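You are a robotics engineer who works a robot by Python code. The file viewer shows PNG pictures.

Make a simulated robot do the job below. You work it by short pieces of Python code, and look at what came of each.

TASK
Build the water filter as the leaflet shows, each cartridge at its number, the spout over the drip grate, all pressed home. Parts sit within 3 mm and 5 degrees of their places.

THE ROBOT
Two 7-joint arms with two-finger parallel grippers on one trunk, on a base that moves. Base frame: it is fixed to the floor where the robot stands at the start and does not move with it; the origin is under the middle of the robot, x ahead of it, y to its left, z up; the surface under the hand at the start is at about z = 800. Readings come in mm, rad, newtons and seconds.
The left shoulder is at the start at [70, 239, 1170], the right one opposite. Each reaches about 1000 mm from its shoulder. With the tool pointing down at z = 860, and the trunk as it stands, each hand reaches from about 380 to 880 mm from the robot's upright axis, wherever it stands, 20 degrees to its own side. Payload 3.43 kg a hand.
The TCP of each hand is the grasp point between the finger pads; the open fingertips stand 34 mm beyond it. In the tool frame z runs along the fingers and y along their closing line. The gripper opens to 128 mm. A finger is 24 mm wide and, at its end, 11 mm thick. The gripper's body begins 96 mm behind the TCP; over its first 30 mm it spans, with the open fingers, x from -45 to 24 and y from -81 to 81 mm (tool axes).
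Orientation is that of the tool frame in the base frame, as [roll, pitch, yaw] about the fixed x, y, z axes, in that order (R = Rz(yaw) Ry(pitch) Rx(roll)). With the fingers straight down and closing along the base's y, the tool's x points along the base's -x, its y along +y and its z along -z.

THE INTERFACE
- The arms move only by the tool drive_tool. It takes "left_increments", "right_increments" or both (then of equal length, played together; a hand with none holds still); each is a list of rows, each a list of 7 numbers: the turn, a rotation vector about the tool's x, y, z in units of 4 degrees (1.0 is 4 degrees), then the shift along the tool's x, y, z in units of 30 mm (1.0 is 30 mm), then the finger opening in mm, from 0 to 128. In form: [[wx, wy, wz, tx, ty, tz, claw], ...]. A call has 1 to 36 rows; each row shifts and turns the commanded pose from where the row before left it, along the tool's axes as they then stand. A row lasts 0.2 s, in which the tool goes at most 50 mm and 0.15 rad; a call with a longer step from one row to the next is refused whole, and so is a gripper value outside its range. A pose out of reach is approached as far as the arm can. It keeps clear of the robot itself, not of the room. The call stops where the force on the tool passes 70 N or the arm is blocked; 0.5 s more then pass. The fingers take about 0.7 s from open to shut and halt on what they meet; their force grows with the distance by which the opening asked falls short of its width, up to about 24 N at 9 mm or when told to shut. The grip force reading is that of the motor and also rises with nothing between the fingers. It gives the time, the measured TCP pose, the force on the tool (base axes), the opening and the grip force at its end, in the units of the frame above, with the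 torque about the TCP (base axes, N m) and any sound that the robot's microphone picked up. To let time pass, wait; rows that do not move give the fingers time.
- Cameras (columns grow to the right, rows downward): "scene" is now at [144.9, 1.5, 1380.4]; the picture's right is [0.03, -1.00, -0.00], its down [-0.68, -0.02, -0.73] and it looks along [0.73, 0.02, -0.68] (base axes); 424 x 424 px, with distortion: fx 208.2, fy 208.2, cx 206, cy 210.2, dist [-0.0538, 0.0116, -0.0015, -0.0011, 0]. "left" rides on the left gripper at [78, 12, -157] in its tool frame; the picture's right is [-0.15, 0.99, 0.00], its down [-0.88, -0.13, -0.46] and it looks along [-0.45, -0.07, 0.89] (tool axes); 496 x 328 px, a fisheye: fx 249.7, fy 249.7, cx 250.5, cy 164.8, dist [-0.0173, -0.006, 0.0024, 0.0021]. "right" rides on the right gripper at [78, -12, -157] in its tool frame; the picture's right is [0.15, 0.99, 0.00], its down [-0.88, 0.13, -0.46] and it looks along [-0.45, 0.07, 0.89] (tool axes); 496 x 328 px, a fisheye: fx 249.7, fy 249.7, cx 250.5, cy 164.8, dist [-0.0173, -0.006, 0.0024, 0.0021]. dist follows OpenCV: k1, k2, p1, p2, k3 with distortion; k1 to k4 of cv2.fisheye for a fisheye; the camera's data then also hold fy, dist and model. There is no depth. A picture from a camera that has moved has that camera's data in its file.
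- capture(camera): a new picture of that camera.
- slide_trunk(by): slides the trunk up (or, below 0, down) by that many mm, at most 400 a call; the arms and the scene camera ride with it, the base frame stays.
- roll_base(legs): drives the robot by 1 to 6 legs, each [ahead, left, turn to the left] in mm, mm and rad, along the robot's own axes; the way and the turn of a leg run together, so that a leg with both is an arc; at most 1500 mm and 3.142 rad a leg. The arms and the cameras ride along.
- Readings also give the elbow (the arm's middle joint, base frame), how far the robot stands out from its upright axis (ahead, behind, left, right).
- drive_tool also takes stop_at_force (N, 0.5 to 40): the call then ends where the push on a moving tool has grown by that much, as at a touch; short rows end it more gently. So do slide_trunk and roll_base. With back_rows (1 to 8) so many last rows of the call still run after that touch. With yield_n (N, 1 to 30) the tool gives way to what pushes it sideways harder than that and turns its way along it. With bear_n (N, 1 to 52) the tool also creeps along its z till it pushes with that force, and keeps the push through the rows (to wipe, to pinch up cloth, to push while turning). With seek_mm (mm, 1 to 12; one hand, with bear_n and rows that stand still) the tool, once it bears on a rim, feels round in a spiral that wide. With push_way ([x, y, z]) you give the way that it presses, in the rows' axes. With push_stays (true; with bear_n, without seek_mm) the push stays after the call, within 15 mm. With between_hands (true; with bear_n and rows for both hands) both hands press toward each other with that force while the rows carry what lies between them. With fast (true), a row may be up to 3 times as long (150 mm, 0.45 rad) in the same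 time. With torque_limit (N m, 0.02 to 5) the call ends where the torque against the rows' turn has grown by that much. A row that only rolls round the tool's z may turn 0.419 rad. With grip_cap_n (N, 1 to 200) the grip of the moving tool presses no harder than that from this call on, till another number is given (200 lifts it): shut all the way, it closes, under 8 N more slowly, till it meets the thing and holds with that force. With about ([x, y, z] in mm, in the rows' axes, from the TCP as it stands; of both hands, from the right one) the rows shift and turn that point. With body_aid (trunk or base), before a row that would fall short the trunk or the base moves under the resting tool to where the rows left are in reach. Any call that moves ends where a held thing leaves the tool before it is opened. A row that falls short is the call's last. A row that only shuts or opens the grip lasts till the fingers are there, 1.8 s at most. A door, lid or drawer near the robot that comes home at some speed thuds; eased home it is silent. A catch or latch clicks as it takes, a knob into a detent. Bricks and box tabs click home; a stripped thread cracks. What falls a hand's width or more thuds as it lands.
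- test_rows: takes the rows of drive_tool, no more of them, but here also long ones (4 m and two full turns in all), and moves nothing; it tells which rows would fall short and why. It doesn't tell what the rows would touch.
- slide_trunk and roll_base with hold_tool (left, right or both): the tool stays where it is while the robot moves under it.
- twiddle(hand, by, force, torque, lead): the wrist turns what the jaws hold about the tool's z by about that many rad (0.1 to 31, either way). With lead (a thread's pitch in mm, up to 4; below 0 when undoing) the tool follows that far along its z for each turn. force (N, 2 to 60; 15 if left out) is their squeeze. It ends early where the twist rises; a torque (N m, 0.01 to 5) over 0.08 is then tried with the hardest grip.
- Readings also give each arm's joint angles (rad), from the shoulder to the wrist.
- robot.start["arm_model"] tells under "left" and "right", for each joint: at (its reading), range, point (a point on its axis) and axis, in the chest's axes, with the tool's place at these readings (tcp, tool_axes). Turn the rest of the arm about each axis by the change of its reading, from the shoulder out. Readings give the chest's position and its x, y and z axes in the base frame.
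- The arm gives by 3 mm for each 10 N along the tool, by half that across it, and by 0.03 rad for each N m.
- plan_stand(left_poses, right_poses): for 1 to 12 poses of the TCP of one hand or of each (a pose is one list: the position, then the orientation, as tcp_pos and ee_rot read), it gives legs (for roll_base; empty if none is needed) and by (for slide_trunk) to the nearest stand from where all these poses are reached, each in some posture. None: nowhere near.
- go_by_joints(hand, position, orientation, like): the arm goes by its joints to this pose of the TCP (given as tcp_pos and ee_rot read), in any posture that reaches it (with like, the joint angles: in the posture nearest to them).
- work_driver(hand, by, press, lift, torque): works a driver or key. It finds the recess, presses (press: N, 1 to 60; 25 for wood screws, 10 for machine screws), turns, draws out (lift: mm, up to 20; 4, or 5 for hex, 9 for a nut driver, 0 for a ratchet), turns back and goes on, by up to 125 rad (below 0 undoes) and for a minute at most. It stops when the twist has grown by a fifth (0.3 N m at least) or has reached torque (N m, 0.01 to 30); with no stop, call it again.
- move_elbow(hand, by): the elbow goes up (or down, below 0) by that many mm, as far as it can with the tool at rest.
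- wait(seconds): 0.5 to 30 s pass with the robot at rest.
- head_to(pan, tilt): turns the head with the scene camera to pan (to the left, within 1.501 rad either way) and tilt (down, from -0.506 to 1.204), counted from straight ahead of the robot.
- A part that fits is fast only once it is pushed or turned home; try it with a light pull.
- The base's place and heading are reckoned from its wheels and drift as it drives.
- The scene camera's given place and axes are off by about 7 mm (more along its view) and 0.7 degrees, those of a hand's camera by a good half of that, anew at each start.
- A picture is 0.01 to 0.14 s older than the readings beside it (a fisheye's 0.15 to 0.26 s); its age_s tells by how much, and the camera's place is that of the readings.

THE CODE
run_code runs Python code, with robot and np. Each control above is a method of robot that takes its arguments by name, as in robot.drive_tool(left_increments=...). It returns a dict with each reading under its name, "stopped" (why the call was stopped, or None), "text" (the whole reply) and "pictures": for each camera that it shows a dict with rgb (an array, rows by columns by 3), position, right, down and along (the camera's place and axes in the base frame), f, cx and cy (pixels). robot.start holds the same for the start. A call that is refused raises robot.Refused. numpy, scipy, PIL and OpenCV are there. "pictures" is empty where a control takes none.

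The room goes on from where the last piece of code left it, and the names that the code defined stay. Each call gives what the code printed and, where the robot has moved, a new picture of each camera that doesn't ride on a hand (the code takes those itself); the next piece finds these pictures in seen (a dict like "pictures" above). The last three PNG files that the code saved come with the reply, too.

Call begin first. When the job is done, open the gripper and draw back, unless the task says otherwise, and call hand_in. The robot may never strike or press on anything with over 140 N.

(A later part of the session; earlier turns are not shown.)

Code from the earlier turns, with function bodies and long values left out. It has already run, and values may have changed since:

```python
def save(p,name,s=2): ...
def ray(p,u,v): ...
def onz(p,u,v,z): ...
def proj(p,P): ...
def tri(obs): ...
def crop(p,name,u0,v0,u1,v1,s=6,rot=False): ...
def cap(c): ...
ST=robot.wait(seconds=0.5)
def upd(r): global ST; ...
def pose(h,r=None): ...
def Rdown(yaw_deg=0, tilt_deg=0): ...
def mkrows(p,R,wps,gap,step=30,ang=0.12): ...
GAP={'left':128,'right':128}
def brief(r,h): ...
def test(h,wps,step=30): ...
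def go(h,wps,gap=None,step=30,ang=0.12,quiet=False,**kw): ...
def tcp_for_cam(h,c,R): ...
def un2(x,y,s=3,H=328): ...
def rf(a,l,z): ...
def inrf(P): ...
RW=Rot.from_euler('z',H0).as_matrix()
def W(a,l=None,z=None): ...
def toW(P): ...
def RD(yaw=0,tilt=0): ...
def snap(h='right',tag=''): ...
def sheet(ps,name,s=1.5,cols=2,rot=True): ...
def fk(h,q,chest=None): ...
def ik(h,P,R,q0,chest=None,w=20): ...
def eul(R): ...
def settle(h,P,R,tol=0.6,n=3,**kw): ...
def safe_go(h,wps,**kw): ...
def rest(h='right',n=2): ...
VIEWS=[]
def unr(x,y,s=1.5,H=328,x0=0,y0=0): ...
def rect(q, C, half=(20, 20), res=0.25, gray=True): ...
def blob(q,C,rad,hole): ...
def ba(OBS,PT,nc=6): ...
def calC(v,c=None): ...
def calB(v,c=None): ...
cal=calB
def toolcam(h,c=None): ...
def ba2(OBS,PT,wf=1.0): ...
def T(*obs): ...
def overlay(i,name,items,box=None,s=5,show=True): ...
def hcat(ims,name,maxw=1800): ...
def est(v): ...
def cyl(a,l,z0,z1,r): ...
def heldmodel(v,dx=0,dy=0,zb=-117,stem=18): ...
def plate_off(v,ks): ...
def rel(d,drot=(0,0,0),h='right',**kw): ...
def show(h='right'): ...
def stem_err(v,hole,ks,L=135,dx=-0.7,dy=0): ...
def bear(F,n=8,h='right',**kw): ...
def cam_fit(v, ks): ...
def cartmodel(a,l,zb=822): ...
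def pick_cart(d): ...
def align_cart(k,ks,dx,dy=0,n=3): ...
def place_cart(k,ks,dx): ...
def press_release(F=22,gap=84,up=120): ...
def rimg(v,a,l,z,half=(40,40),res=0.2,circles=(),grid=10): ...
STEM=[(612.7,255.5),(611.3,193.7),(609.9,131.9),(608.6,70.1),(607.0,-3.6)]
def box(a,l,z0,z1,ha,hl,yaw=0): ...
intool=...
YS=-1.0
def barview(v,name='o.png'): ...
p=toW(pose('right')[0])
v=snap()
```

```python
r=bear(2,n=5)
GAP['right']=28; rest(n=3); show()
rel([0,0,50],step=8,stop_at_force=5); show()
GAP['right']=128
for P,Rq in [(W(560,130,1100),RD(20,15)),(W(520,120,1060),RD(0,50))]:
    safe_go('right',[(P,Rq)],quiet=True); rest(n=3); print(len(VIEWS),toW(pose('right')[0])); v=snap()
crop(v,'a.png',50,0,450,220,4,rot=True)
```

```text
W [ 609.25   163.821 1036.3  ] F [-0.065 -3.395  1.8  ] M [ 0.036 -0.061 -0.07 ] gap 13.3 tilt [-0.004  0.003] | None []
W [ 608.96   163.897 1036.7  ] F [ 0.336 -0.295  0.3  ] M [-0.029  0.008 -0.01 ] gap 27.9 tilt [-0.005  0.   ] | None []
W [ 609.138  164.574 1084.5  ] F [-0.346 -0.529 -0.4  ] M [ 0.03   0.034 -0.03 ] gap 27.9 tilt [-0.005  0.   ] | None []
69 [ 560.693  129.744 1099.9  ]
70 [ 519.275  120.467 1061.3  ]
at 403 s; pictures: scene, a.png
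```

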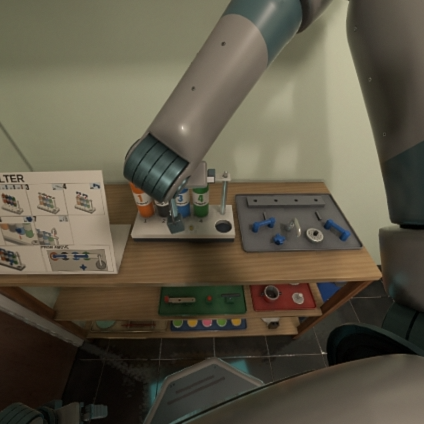

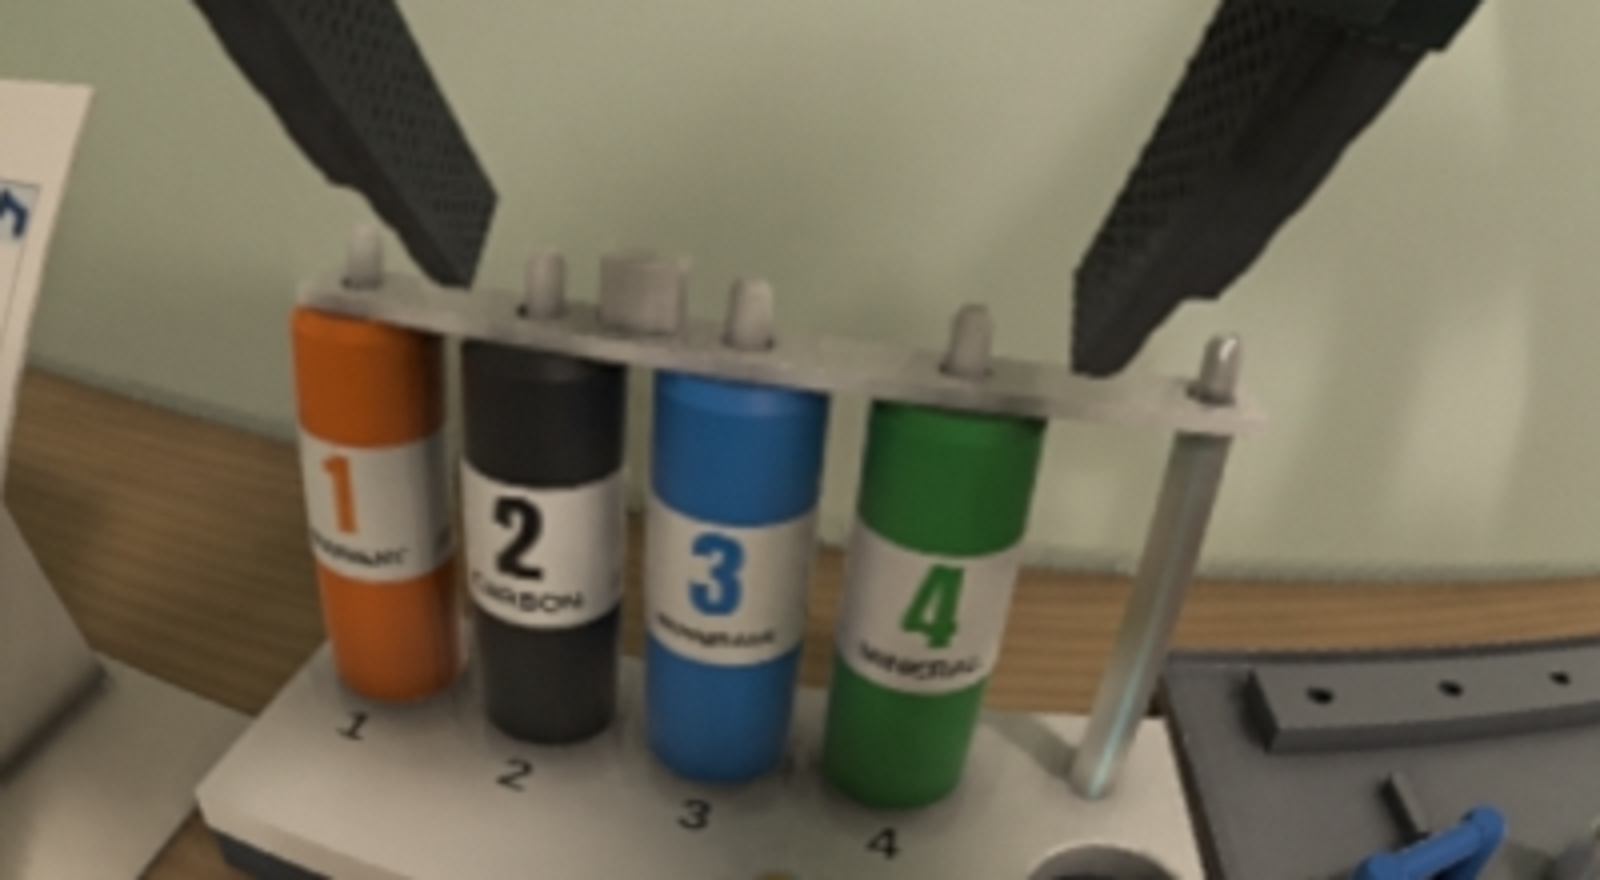

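```python
safe_go('right',[(W(530,125,1040),RD(10,72))],quiet=True); rest(n=3); v=snap(); print(toW(cal(v)['position']),toW(ST['right_elbow']))
crop(v,'a.png',120,60,380,170,6,rot=True)
it=[]
for a,l in STEM[:4]: it+=[('c',a,l,995,20),('c',a,l,1018,4)]
it+=box(609.8,126,995,1001,14.5,145,np.radians(-1.26))
overlay(v,'o.png',it,box=(120,60,380,170),s=6)
```

```text
[ 362.091   75.802 1011.21 ] [ 478.054  -41.888 1378.5  ]
at 405 s; pictures: scene, a.png, o.png
```

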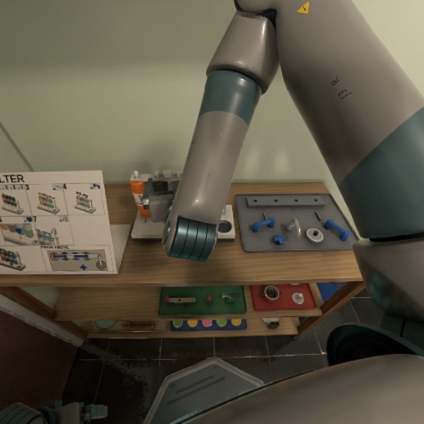

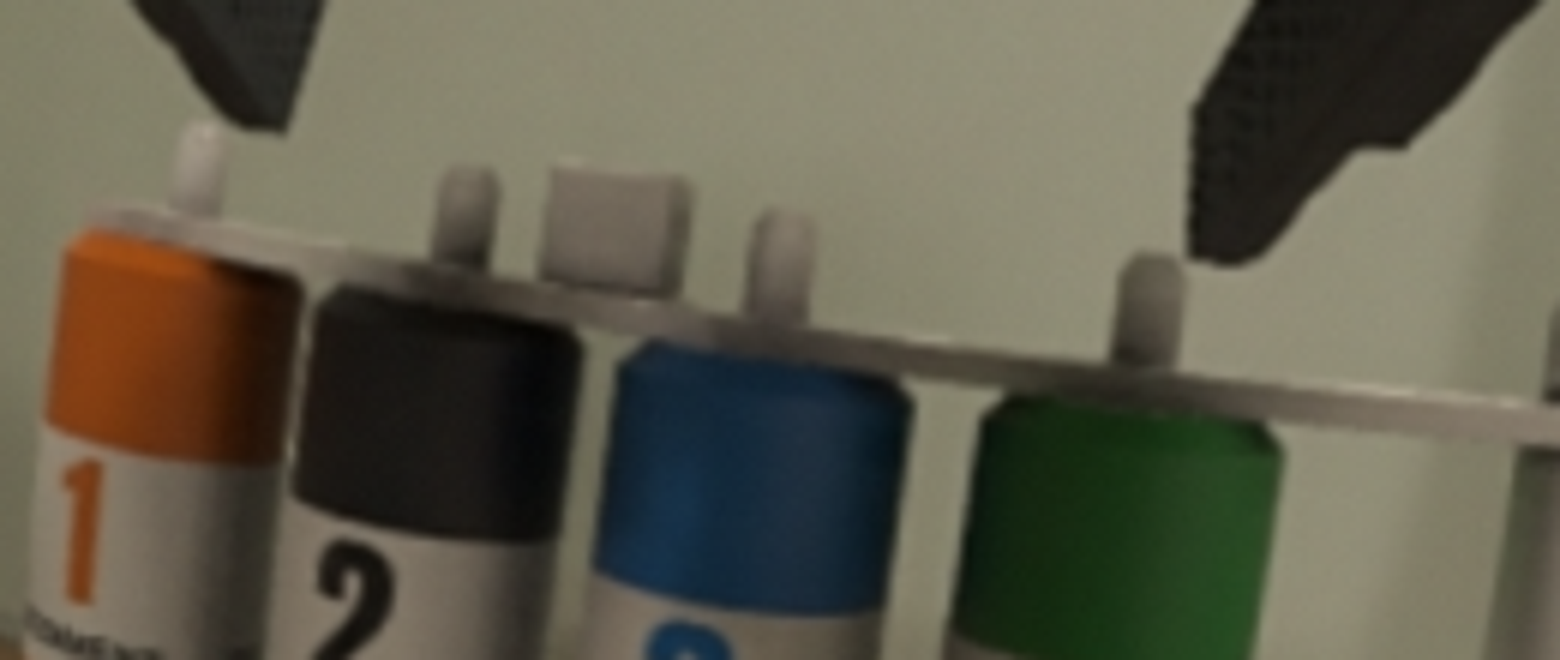

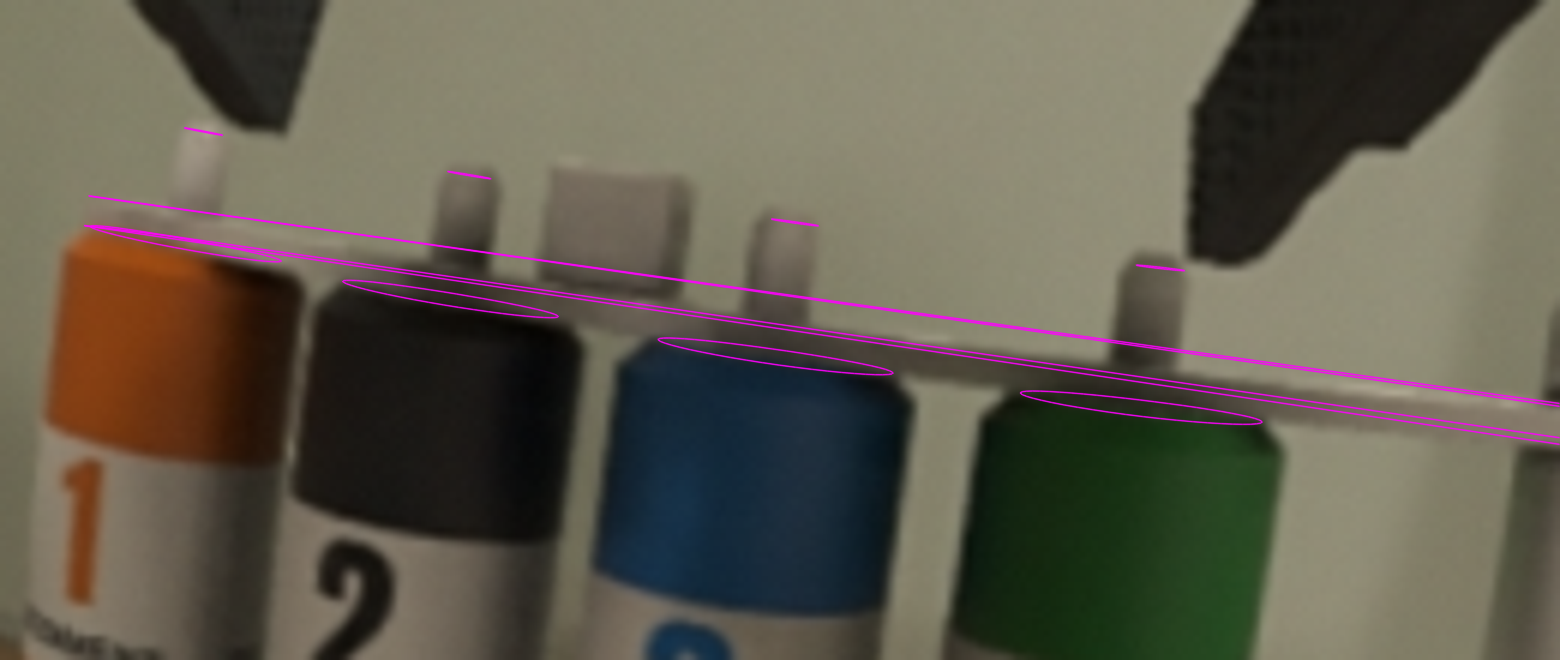

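```python
safe_go('right',[(W(520,100,1090),RD(10,30)),(W(540,-100,1090),RD(30,0))],quiet=True); print(ST['right_joint angles'],toW(ST['right_elbow']))
A1=T((55,245,341),(57,367,656),(58,1114,755),(56,866,310));A2=T((55,326,332),(57,377,710),(58,1125,829),(56,923,305))
B1=T((55,571,376),(56,1161,365),(57,319,949));B2=T((55,601,431),(56,1198,436),(57,244,976))
print(A1,A2,B1,B2,np.linalg.norm(A1[0]-A2[0]),np.linalg.norm(B1[0]-B2[0]))
def bridge(p,q,z0=804,z1=840,r=10): return cyl(p[0],p[1],z0,z1,r)+cyl(q[0],q[1],z0,z1,r)
hcat([overlay(i,None,bridge(A1[0],A2[0]),s=6) for i in [55,56,57,58,60,61]],'o.png')
hcat([overlay(i,None,bridge(B1[0],B2[0]),s=6) for i in [55,56,57,60,61]],'o2.png')
```

```text
[2.346, 0.969, -2.108, 2.075, 1.993, -1.492, 0.78] [ 419.447 -413.599 1343.4  ]
(array([ 560.8, -116.4,  830.1]), np.float64(1.0)) (array([ 578.6, -177.4,  833. ]), np.float64(0.9)) (array([ 564.7, -375.6,  831.5]), np.float64(1.8)) (array([ 515.6, -408.8,  833.3]), np.float64(1.6)) 63.61014070099203 59.29831363538091
at 409 s; pictures: scene, o.png, o2.png
```

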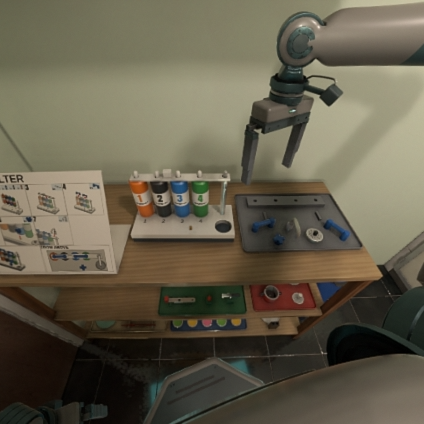

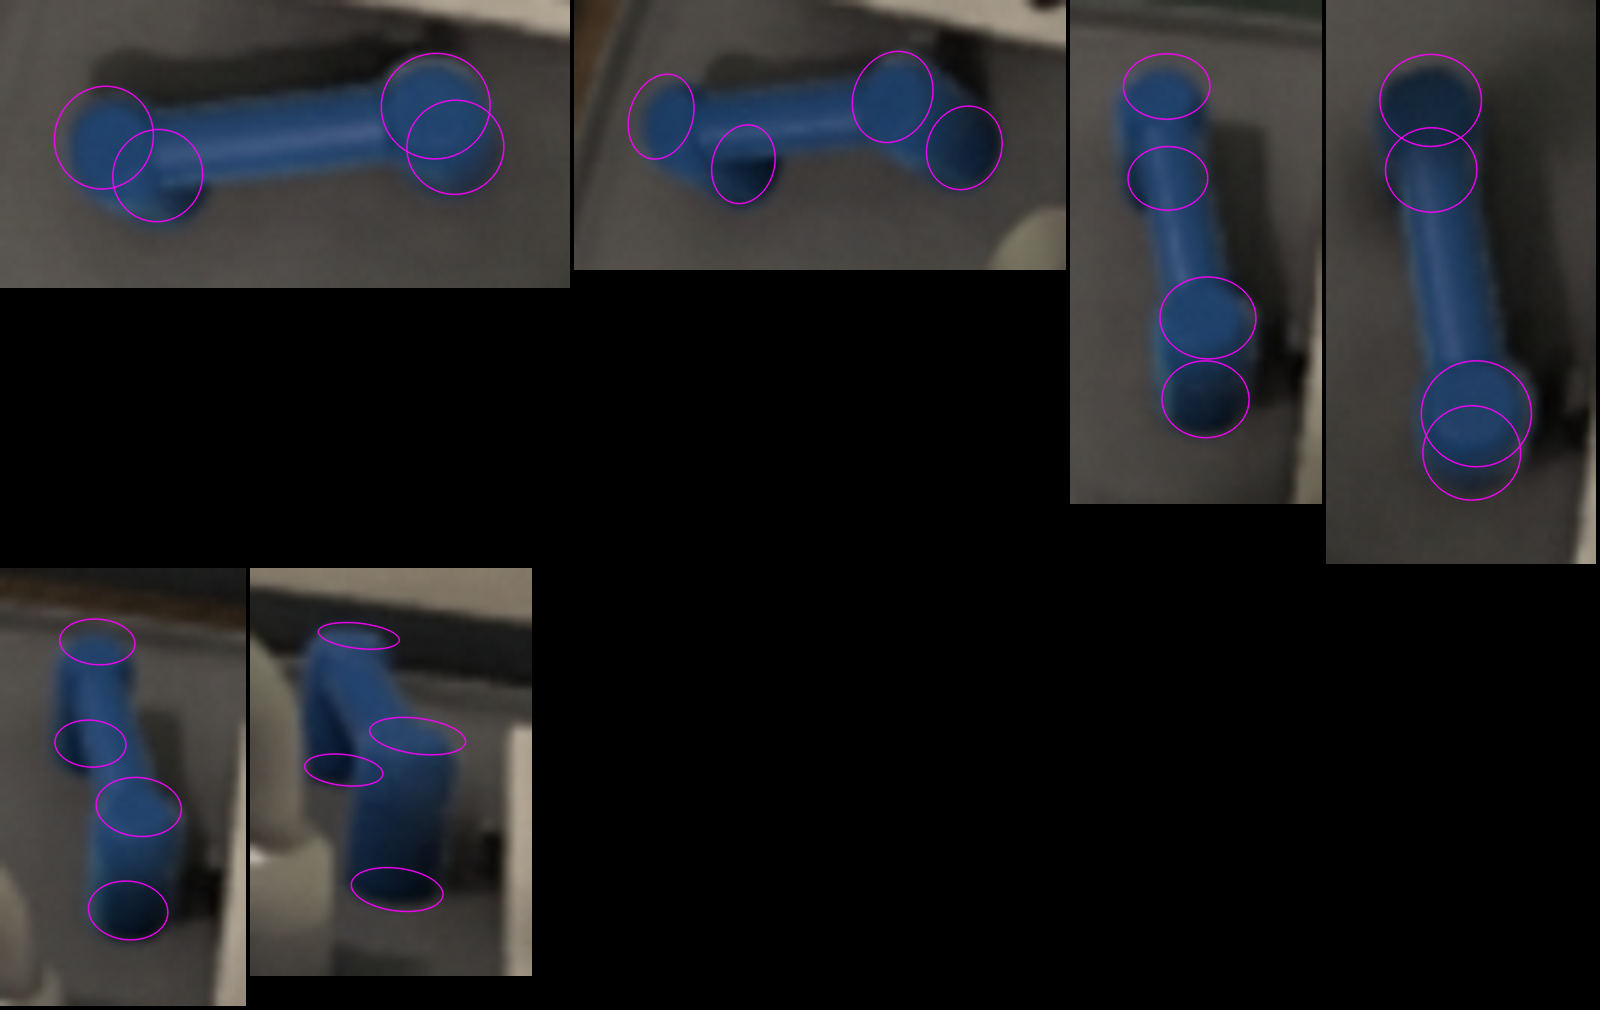

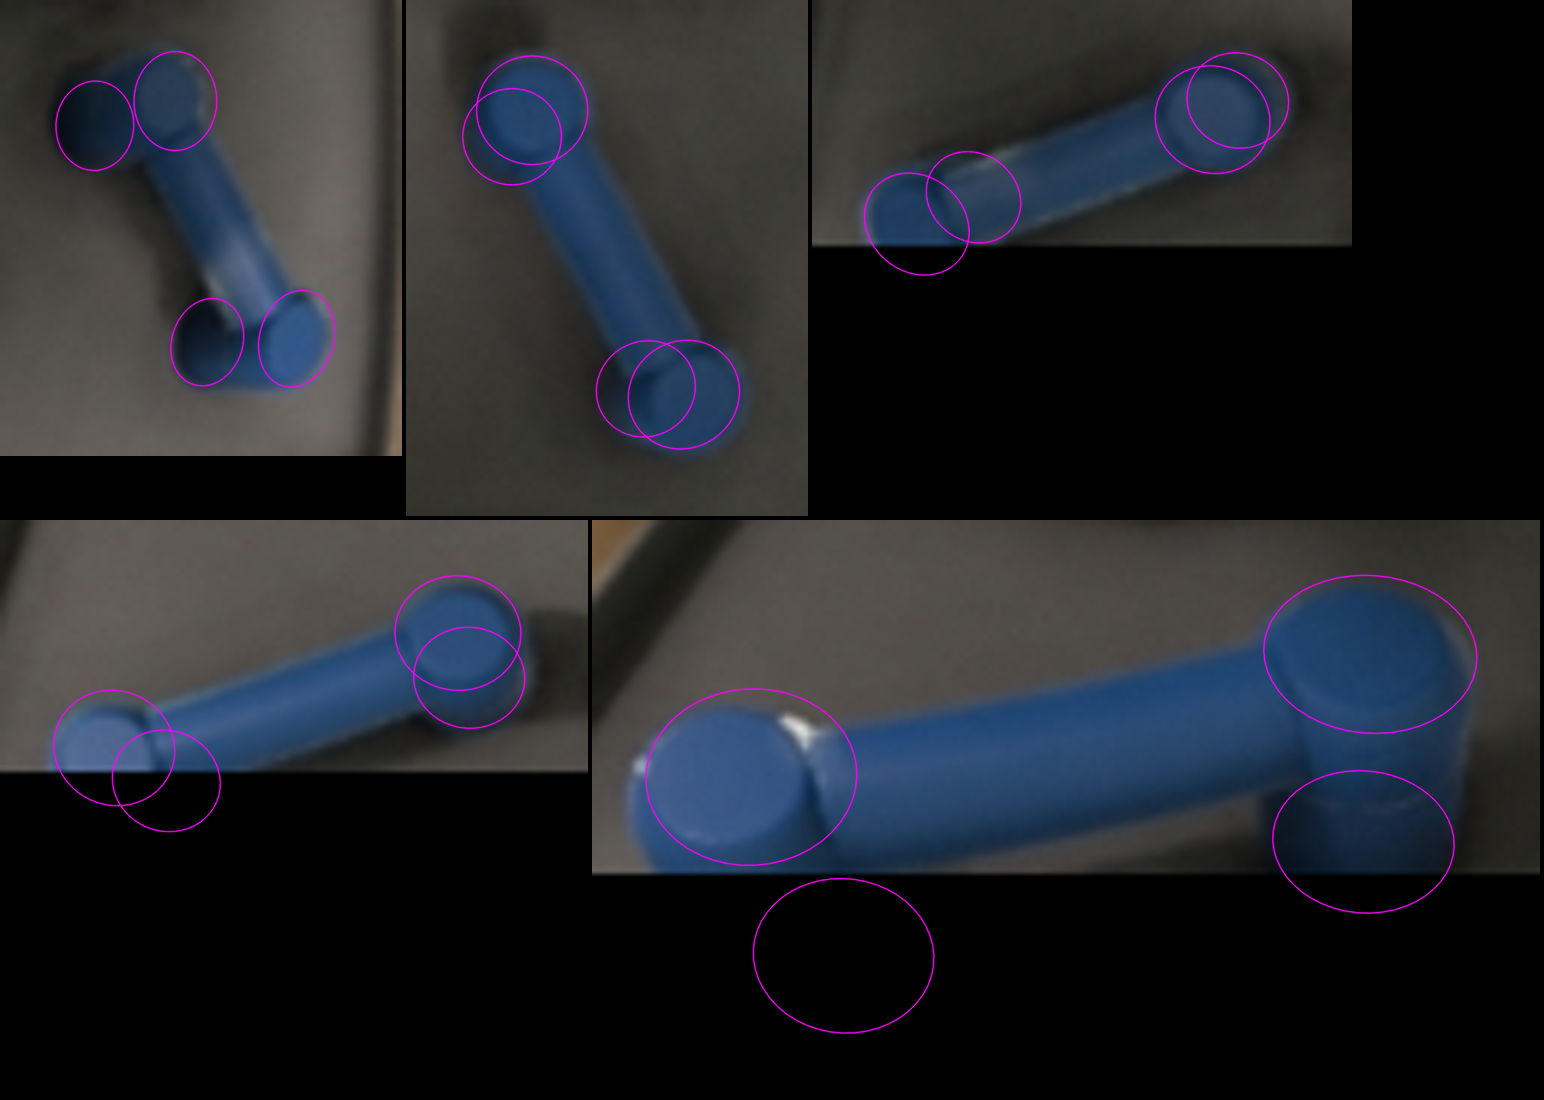

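```python
def bridge2(c,yaw,z0=804,h=33):
    d=np.array([np.sin(np.radians(yaw-90)),-np.cos(np.radians(yaw-90))])*30.9
    p=np.array(c)-d;q=np.array(c)+d
    out=[]
    for s in (p,q): out+=[('c',s[0],s[1],z0,10),('c',s[0],s[1],z0+h-2,10),('c',s[0],s[1],z0+h,8)]
    return out
cA=np.array([569.5,-147.0]); yA=106.3
safe_go('right',[(W(*cA,960),RD(yA))],gap=34,quiet=True); rest()
go('right',[(W(*cA,890),RD(yA))],quiet=True,step=15); rest(); show()
v=snap(); print(toW(est(v)[0]))
overlay(v,'o.png',bridge2(cA,yA),s=8)
```

```text
W [ 570.078 -148.893  890.   ] F [ 0.168 -0.148  0.   ] M [-0.012 -0.007 -0.01 ] gap 34.1 tilt [ 0.001 -0.001] | None []
[ 570.68  -149.426  889.237]
at 414 s; pictures: scene, o.png
```

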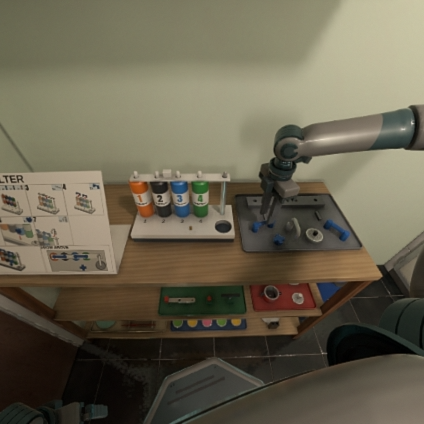

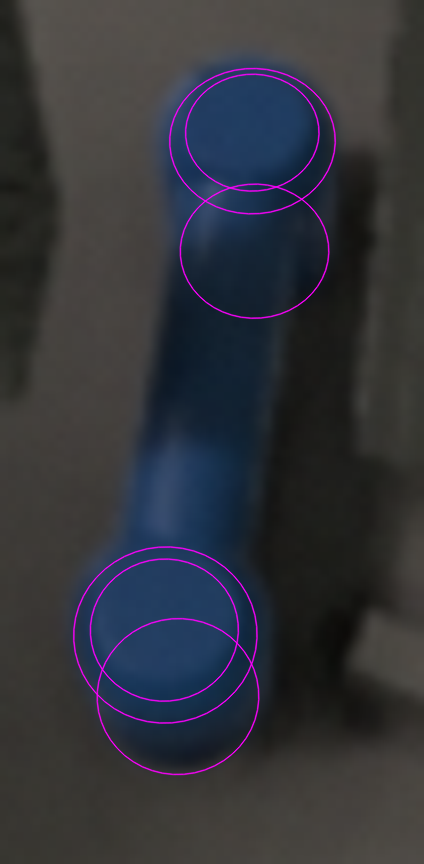

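```python
cA=np.array([569.1,-145.6]); yA=107.2
pe=toW(est(v)[0]); p=toW(pose('right')[0]); d=cA-pe[:2]
r=go('right',[(W(p[0]+d[0],p[1]+d[1],875),RD(yA)),(W(p[0]+d[0],p[1]+d[1],852),RD(yA))],quiet=True,step=5,stop_at_force=3); rest(); show()
v0=snap(); print(toW(est(v0)[0]))
GAP['right']=0; rest(n=4); show(); v1=snap(); zg=toW(est(v1)[0])[2]
rel([0,0,40],step=5,stop_at_force=8); rest(); show(); v2=snap()
def toolcircles(v,cs):
    p,R=est(v); th=np.linspace(0,2*np.pi,49)
    return [('p',toW(p+np.c_[x+r*np.cos(th),y+r*np.sin(th),np.full(49,z)]@R.T)) for x,y,z,r in cs]
def heldbridge(v,zt,dx=0,dy=0,yaw=0):
    cs=[]
    for s in (-30.9,30.9): cs+=[(dx+s,dy+yaw*s,zt,8),(dx+s,dy+yaw*s,zt+2.5,10.5),(dx+s,dy+yaw*s,zt+33,10.5)]
    return toolcircles(v,cs)
print(zg-837)
hcat([overlay(v,None,heldbridge(v,zg-837),s=7) for v in (v0,v1,v2)],'o.png')
```

```text
W [ 568.514 -145.793  852.   ] F [-0.509  0.03   0.7  ] M [ 0.01  -0.003 -0.01 ] gap 34.1 tilt [0.002 0.001] | None []
[ 568.883 -145.484  851.456]
W [ 568.514 -145.793  852.   ] F [ 0.025  0.097 -0.1  ] M [-0.003 -0.01   0.01 ] gap 13.6 tilt [0.002 0.001] | None []
W [ 569.053 -145.315  892.6  ] F [-0.417 -0.407  0.1  ] M [-0.005  0.022  0.01 ] gap 13.6 tilt [0.002 0.001] | None []
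14.429050755251978
at 421 s; pictures: scene, o.png
```

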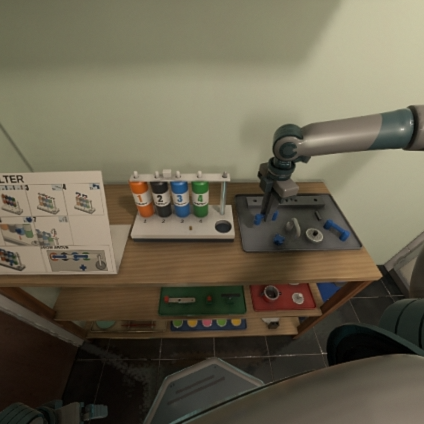

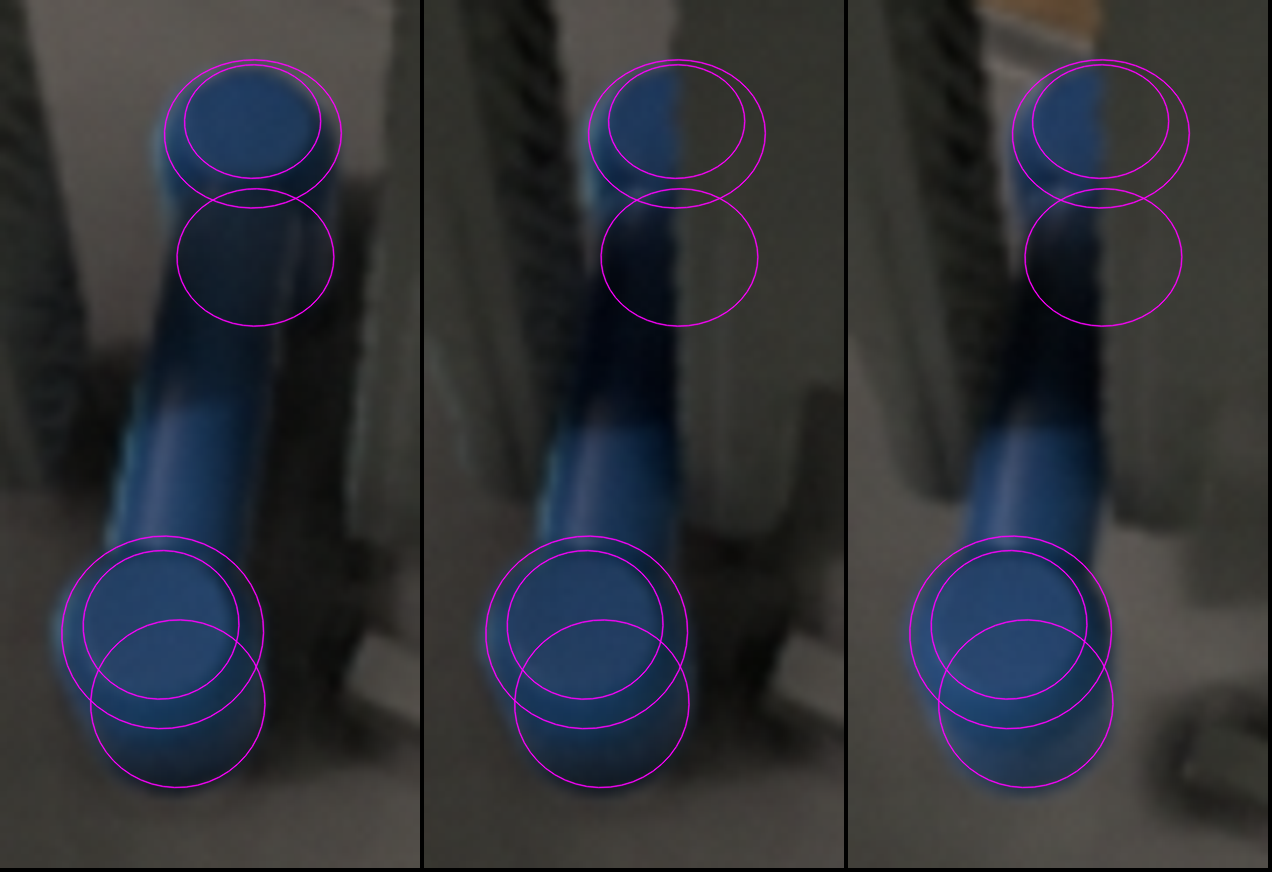

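```python
YS=-1.26
tg=np.array([611.7,225.0])
safe_go('right',[(W(569,-145,1095),RD(95)),(W(*tg,1095),RD(90+YS))],quiet=True); rest()
go('right',[(W(*tg,1073),RD(90+YS))],quiet=True,step=4,stop_at_force=3); rest(); show()
def stemview(v,name='o.png',zt=14.4):
    p,R=est(v); print('tcp',toW(p),'yaw',np.degrees(np.arctan2(*(R[:,0]@RW)[[0,1]]*[1,-1])),'legs',[toW(p+R@[x,0,zt+33]) for x in (-30.9,30.9)])
    st=[(R.T@(W(a,l,1019.5)-p)) for a,l in STEM]; sb=[(R.T@(W(a,l,1001)-p)) for a,l in STEM]
    a=intool(v,p[2]-1019.5,circ=[(s[0],s[1],4) for s in st],res=0.1,half=(28,75))[0]
    b=intool(v,p[2]-1001,circ=[(s[0],s[1],7) for s in sb]+[(s[0],s[1],14.3) for s in sb],res=0.1,half=(28,75))[0]
    hcat([a,b],name)
v=snap(); stemview(v)
```

```text
W [ 612.05   225.226 1073.8  ] F [-0.198 -0.361  0.3  ] M [-0.021  0.037  0.02 ] gap 13.6 tilt [ 0.003 -0.002] | None []
tcp [ 612.515  225.138 1073.344] yaw -1.490661856227696 legs [array([ 613.413,  255.926, 1025.88 ]), array([ 611.806,  194.148, 1026.009])]
at 429 s; pictures: scene, o.png
```

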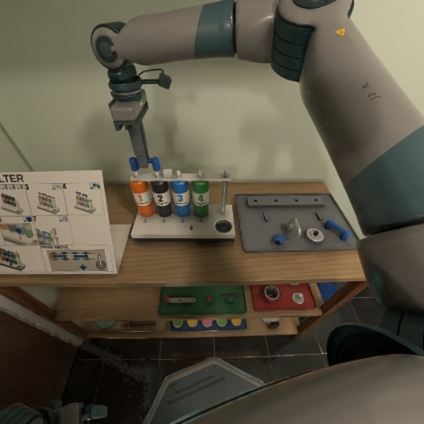

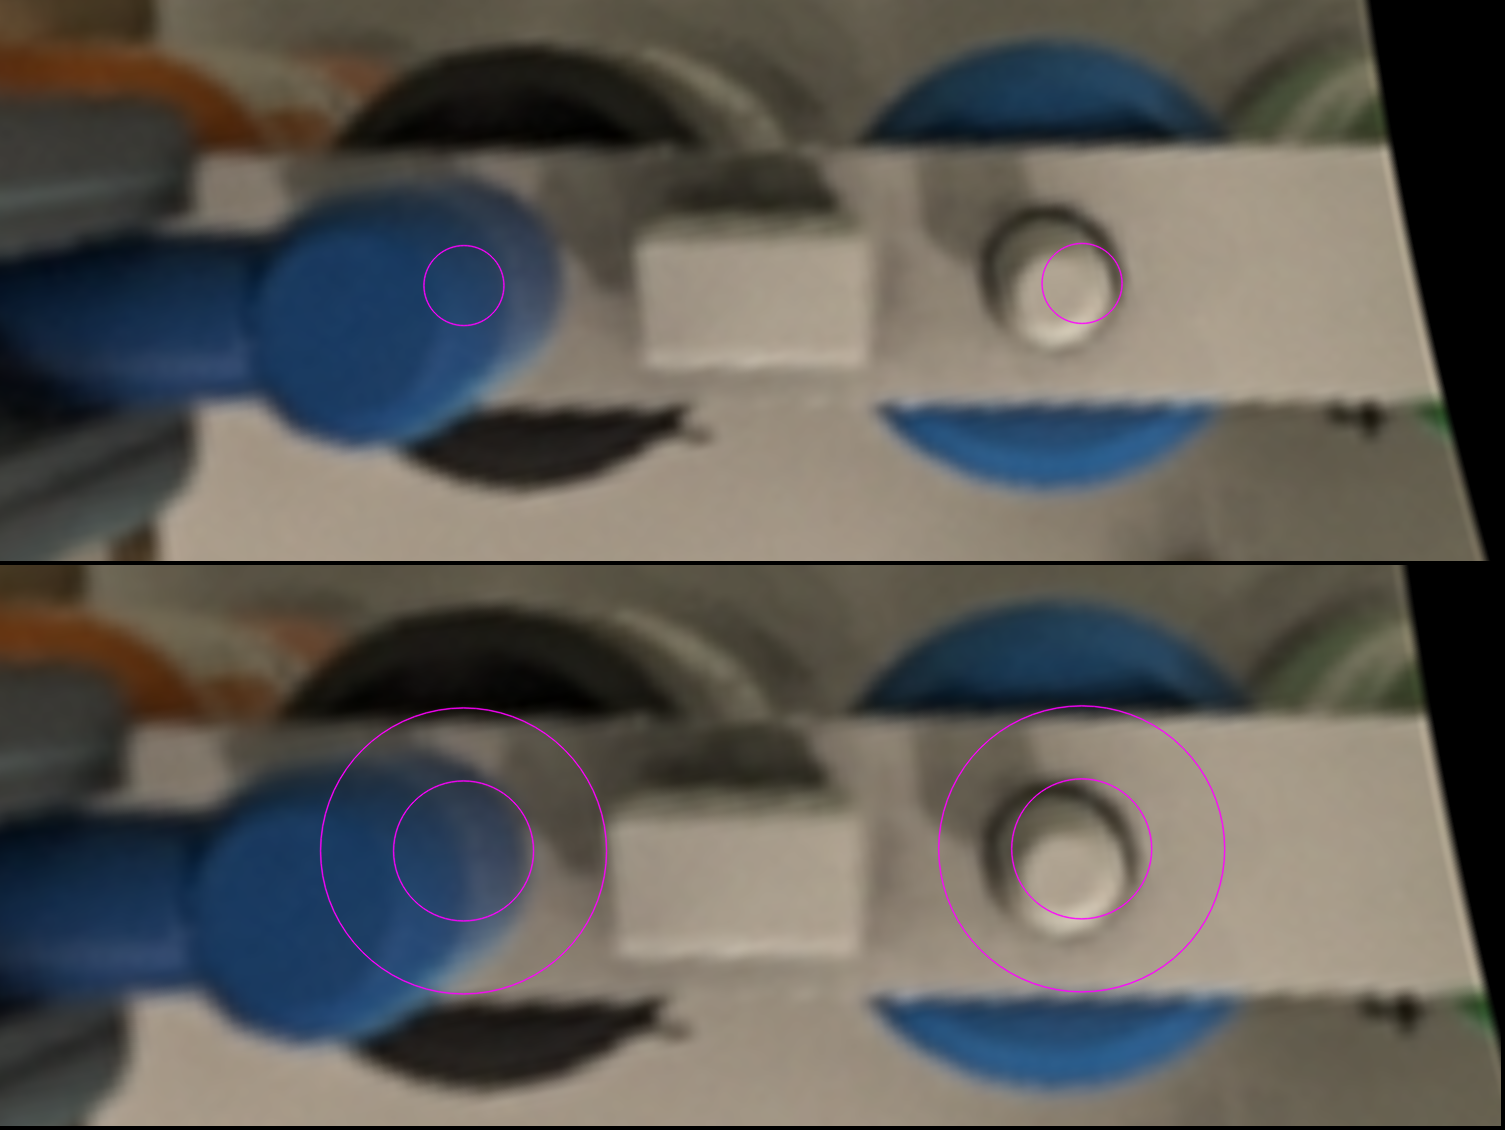

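```python
rel([-1.4,0.7,-3],(0,0,0.003),step=2,stop_at_force=3); rest(); show()
r=rel([0,0,-25],step=1.0,stop_at_force=4); show()
v=snap(); stemview(v)
```

```text
W [ 611.719  225.934 1070.6  ] F [-0.417 -0.407 -0.3  ] M [ 0.017 -0.015 -0.01 ] gap 13.6 tilt [ 0.003 -0.002] | None []
right t 435.3 pos [ 523.2  245.3 1049.7] rot [-3.137 -0.002 -1.34 ] F [0.9, 0.5, 0.9] M [0.02, -0.03, 0.05] gap 13.6 gf 23.9 elb [511.7, -92.1, 1324.8] stop stopped in row 24 (right hand): the force on the tool changed by as much as was asked; the commanded pose now lies on the row's line, as far along as the tool got
    ["right joints allow a turn about the tool's z of: [3.491, -2.793]", 'heard: snap', "stopped in row 24 (right hand): the force on the tool changed by as much as was asked; the commanded pose now lies on the row's line, as far along as the tool got"]
W [ 611.159  225.771 1049.7  ] F [0.998 0.255 0.9  ] M [ 0.012 -0.034  0.05 ] gap 13.6 tilt [ 0.004 -0.002] | stopped in row 24 (right hand): the force on the tool changed by as much as was asked; the commanded pose now lies on the row's line, as far along as the tool got ['heard: snap']
tcp [ 611.09   226.053 1049.101] yaw -1.4763709367682682 legs [array([ 612.052,  256.908, 1001.682]), array([ 610.46 ,  195.128, 1001.721])]
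at 435 s; pictures: scene, o.png
```

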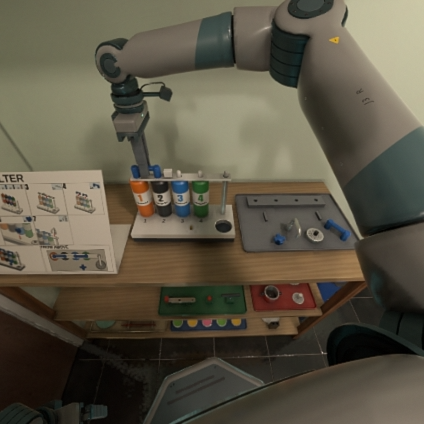

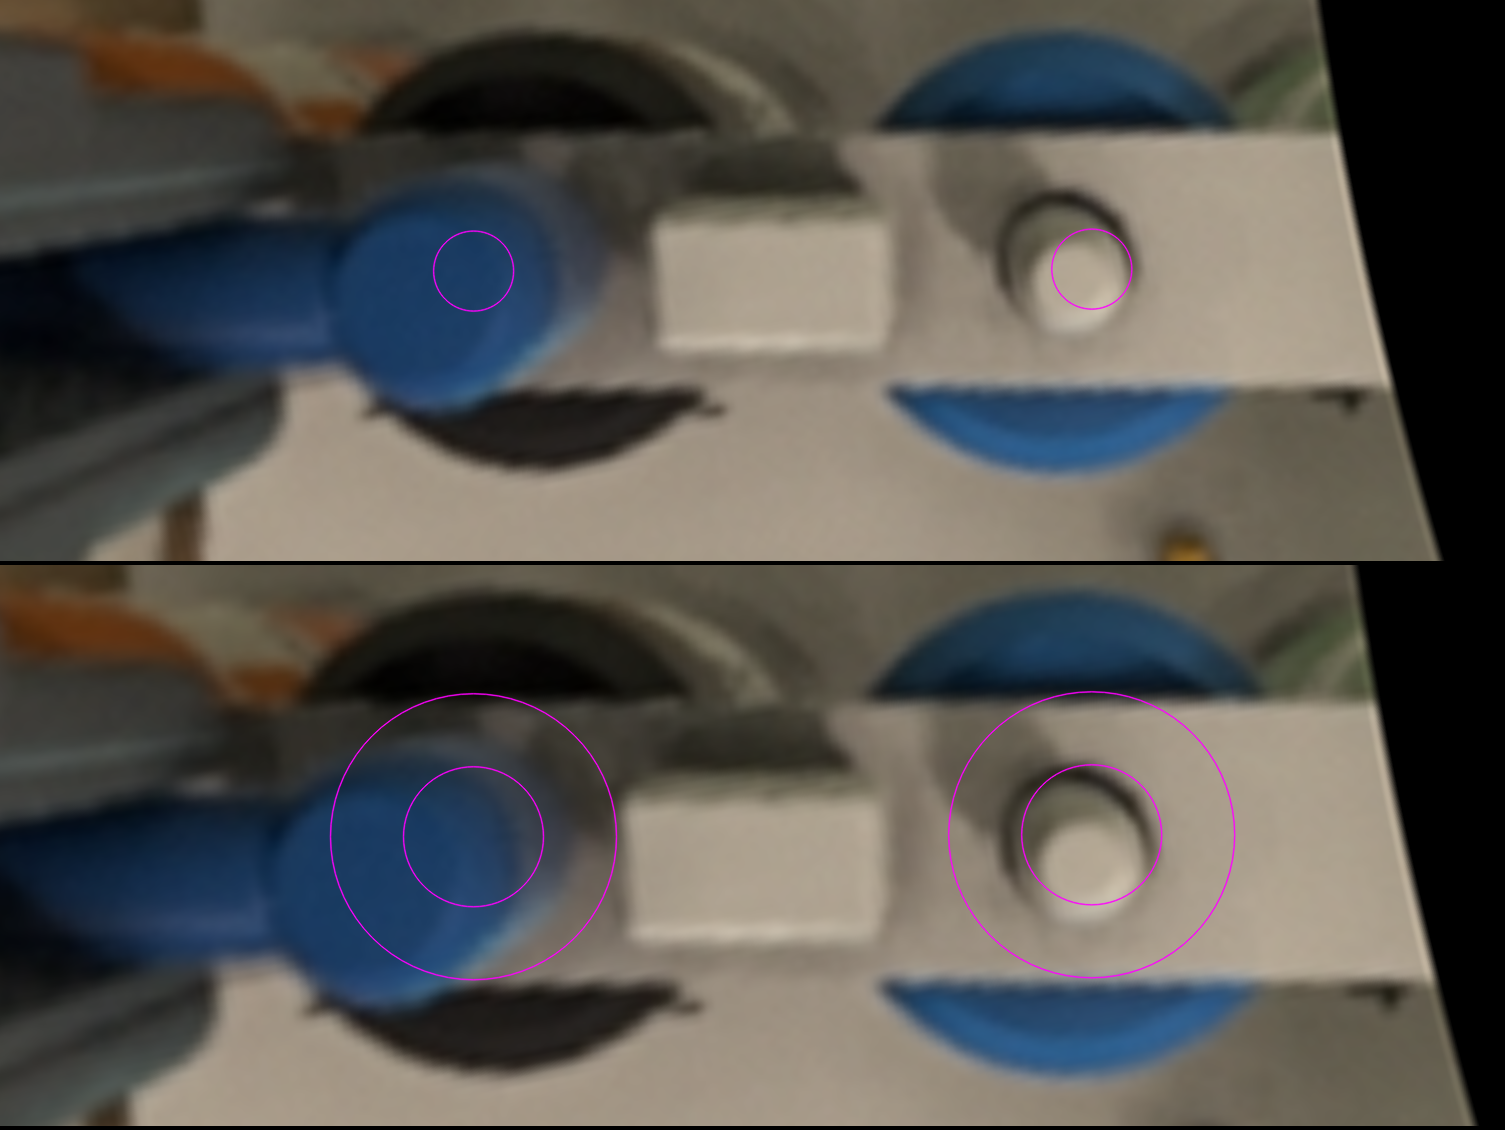

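```python
r=bear(16,n=7); r=bear(2,n=5)
GAP['right']=34; rest(n=3); show()
rel([0,0,50],step=8,stop_at_force=5); show()
cB=np.array([540.0,-392.0]); yB=34.5
safe_go('right',[(W(590,-100,1095),RD(70)),(W(*cB,990),RD(yB))],quiet=True); rest()
go('right',[(W(*cB,890),RD(yB))],quiet=True,step=15); rest(); show()
v=snap(); print(toW(est(v)[0]))
overlay(v,'o.png',bridge2(cB,yB),s=8)
```

```text
W [ 610.65   225.801 1049.6  ] F [ 1.166  0.107 15.7  ] M [-0.097 -0.016  0.02 ] gap 13.6 tilt [0.008 0.002] | None []
W [ 610.818  225.653 1049.6  ] F [1.252 1.222 2.7  ] M [ 0.079 -0.093 -0.02 ] gap 13.6 tilt [ 0.004 -0.   ] | None []
W [ 611.454  226.107 1048.6  ] F [-0.366 -0.214  0.1  ] M [-0.017  0.015  0.02 ] gap 33.7 tilt [ 0.004 -0.   ] | None []
W [ 611.276  225.43  1097.4  ] F [-0.244 -0.143  0.6  ] M [-0.027 -0.024  0.   ] gap 33.7 tilt [ 0.004 -0.   ] | None []
W [ 537.698 -390.911  890.9  ] F [ 0.219  0.046 -0.3  ] M [-0.032 -0.002  0.02 ] gap 33.7 tilt [ 0.003 -0.001] | None []
[ 538.516 -390.812  890.742]
at 450 s; pictures: scene, o.png
```

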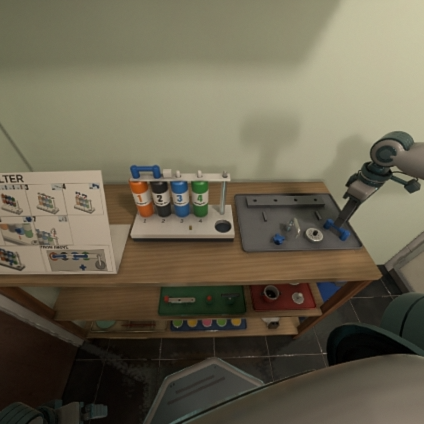

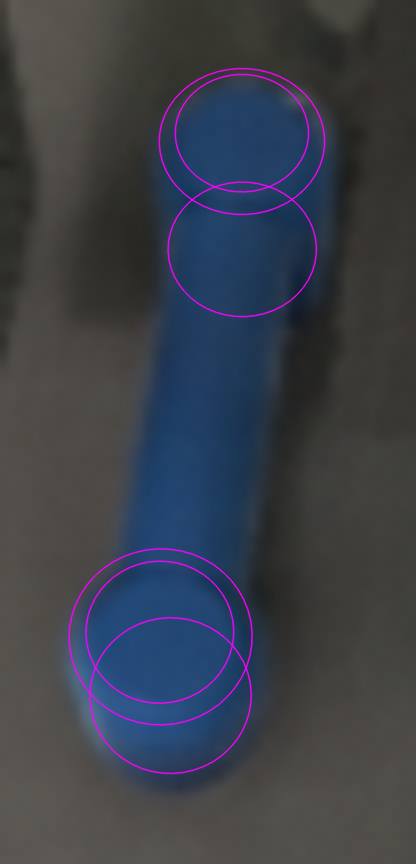

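```python
cB=np.array([538.8,-393.3])
pe=toW(est(v)[0]); p=toW(pose('right')[0]); d=cB-pe[:2]
r=go('right',[(W(p[0]+d[0],p[1]+d[1],875),RD(yB)),(W(p[0]+d[0],p[1]+d[1],852),RD(yB))],quiet=True,step=5,stop_at_force=3); rest(); show()
v0=snap(); print(toW(est(v0)[0]))
GAP['right']=0; rest(n=4); show(); v1=snap(); zg=toW(est(v1)[0])[2]
rel([0,0,40],step=5,stop_at_force=8); rest(); show(); v2=snap()
print(zg-837)
hcat([overlay(v,None,heldbridge(v,14.4),s=7) for v in (v0,v1,v2)],'o.png')
```

```text
W [ 539.744 -392.173  854.5  ] F [-0.173 -0.265  0.2  ] M [ 0.015  0.017 -0.01 ] gap 33.7 tilt [ 0.002 -0.002] | None []
[ 539.761 -392.173  853.67 ]
W [ 539.795 -391.979  854.1  ] F [-0.493 -0.697  0.2  ] M [-0.044 -0.009 -0.01 ] gap 13.6 tilt [ 0.001 -0.001] | None []
W [ 538.594 -393.008  893.3  ] F [-0.306  0.804 -1.1  ] M [ 0.029 -0.008  0.01 ] gap 13.6 tilt [ 0.001 -0.001] | None []
17.13898935019688
at 457 s; pictures: scene, o.png
```

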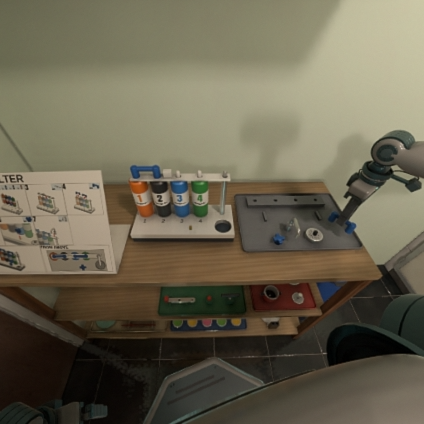

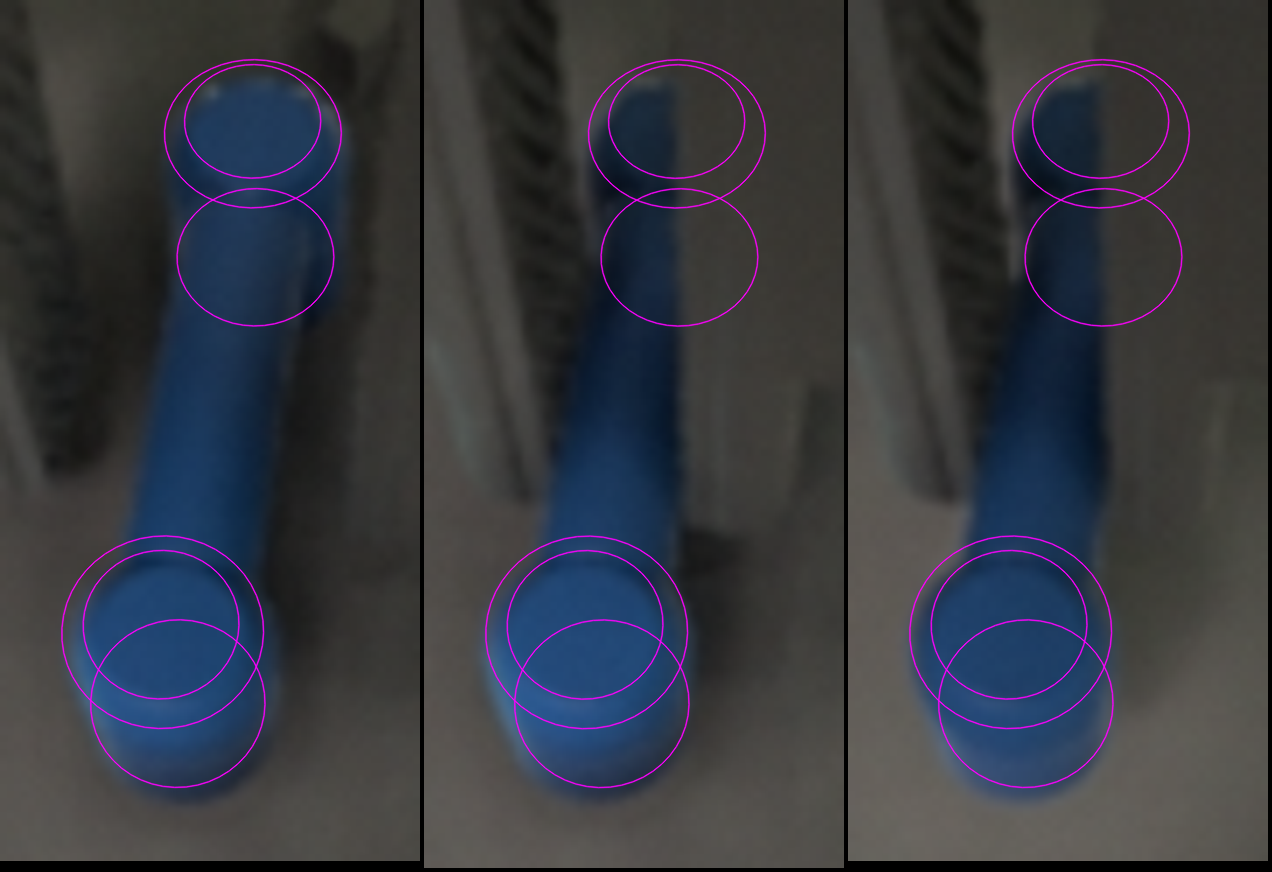

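```python
tg=np.array([608.5,102.8])
safe_go('right',[(W(550,-300,1095),RD(60)),(W(*tg,1098),RD(90+YS))],quiet=True); rest()
go('right',[(W(*tg,1075),RD(90+YS))],quiet=True,step=4,stop_at_force=3); rest(); show()
v=snap(); stemview(v,zt=17)
```

```text
W [ 609.132  101.608 1077.1  ] F [0.173 0.265 0.   ] M [-0.061 -0.036  0.   ] gap 13.6 tilt [0.004 0.003] | None []
tcp [ 609.824  101.483 1076.844] yaw -1.3888983022209334 legs [array([ 610.76 ,  132.492, 1026.92 ]), array([ 609.262,   70.71 , 1026.769])]
at 465 s; pictures: scene, o.png
```

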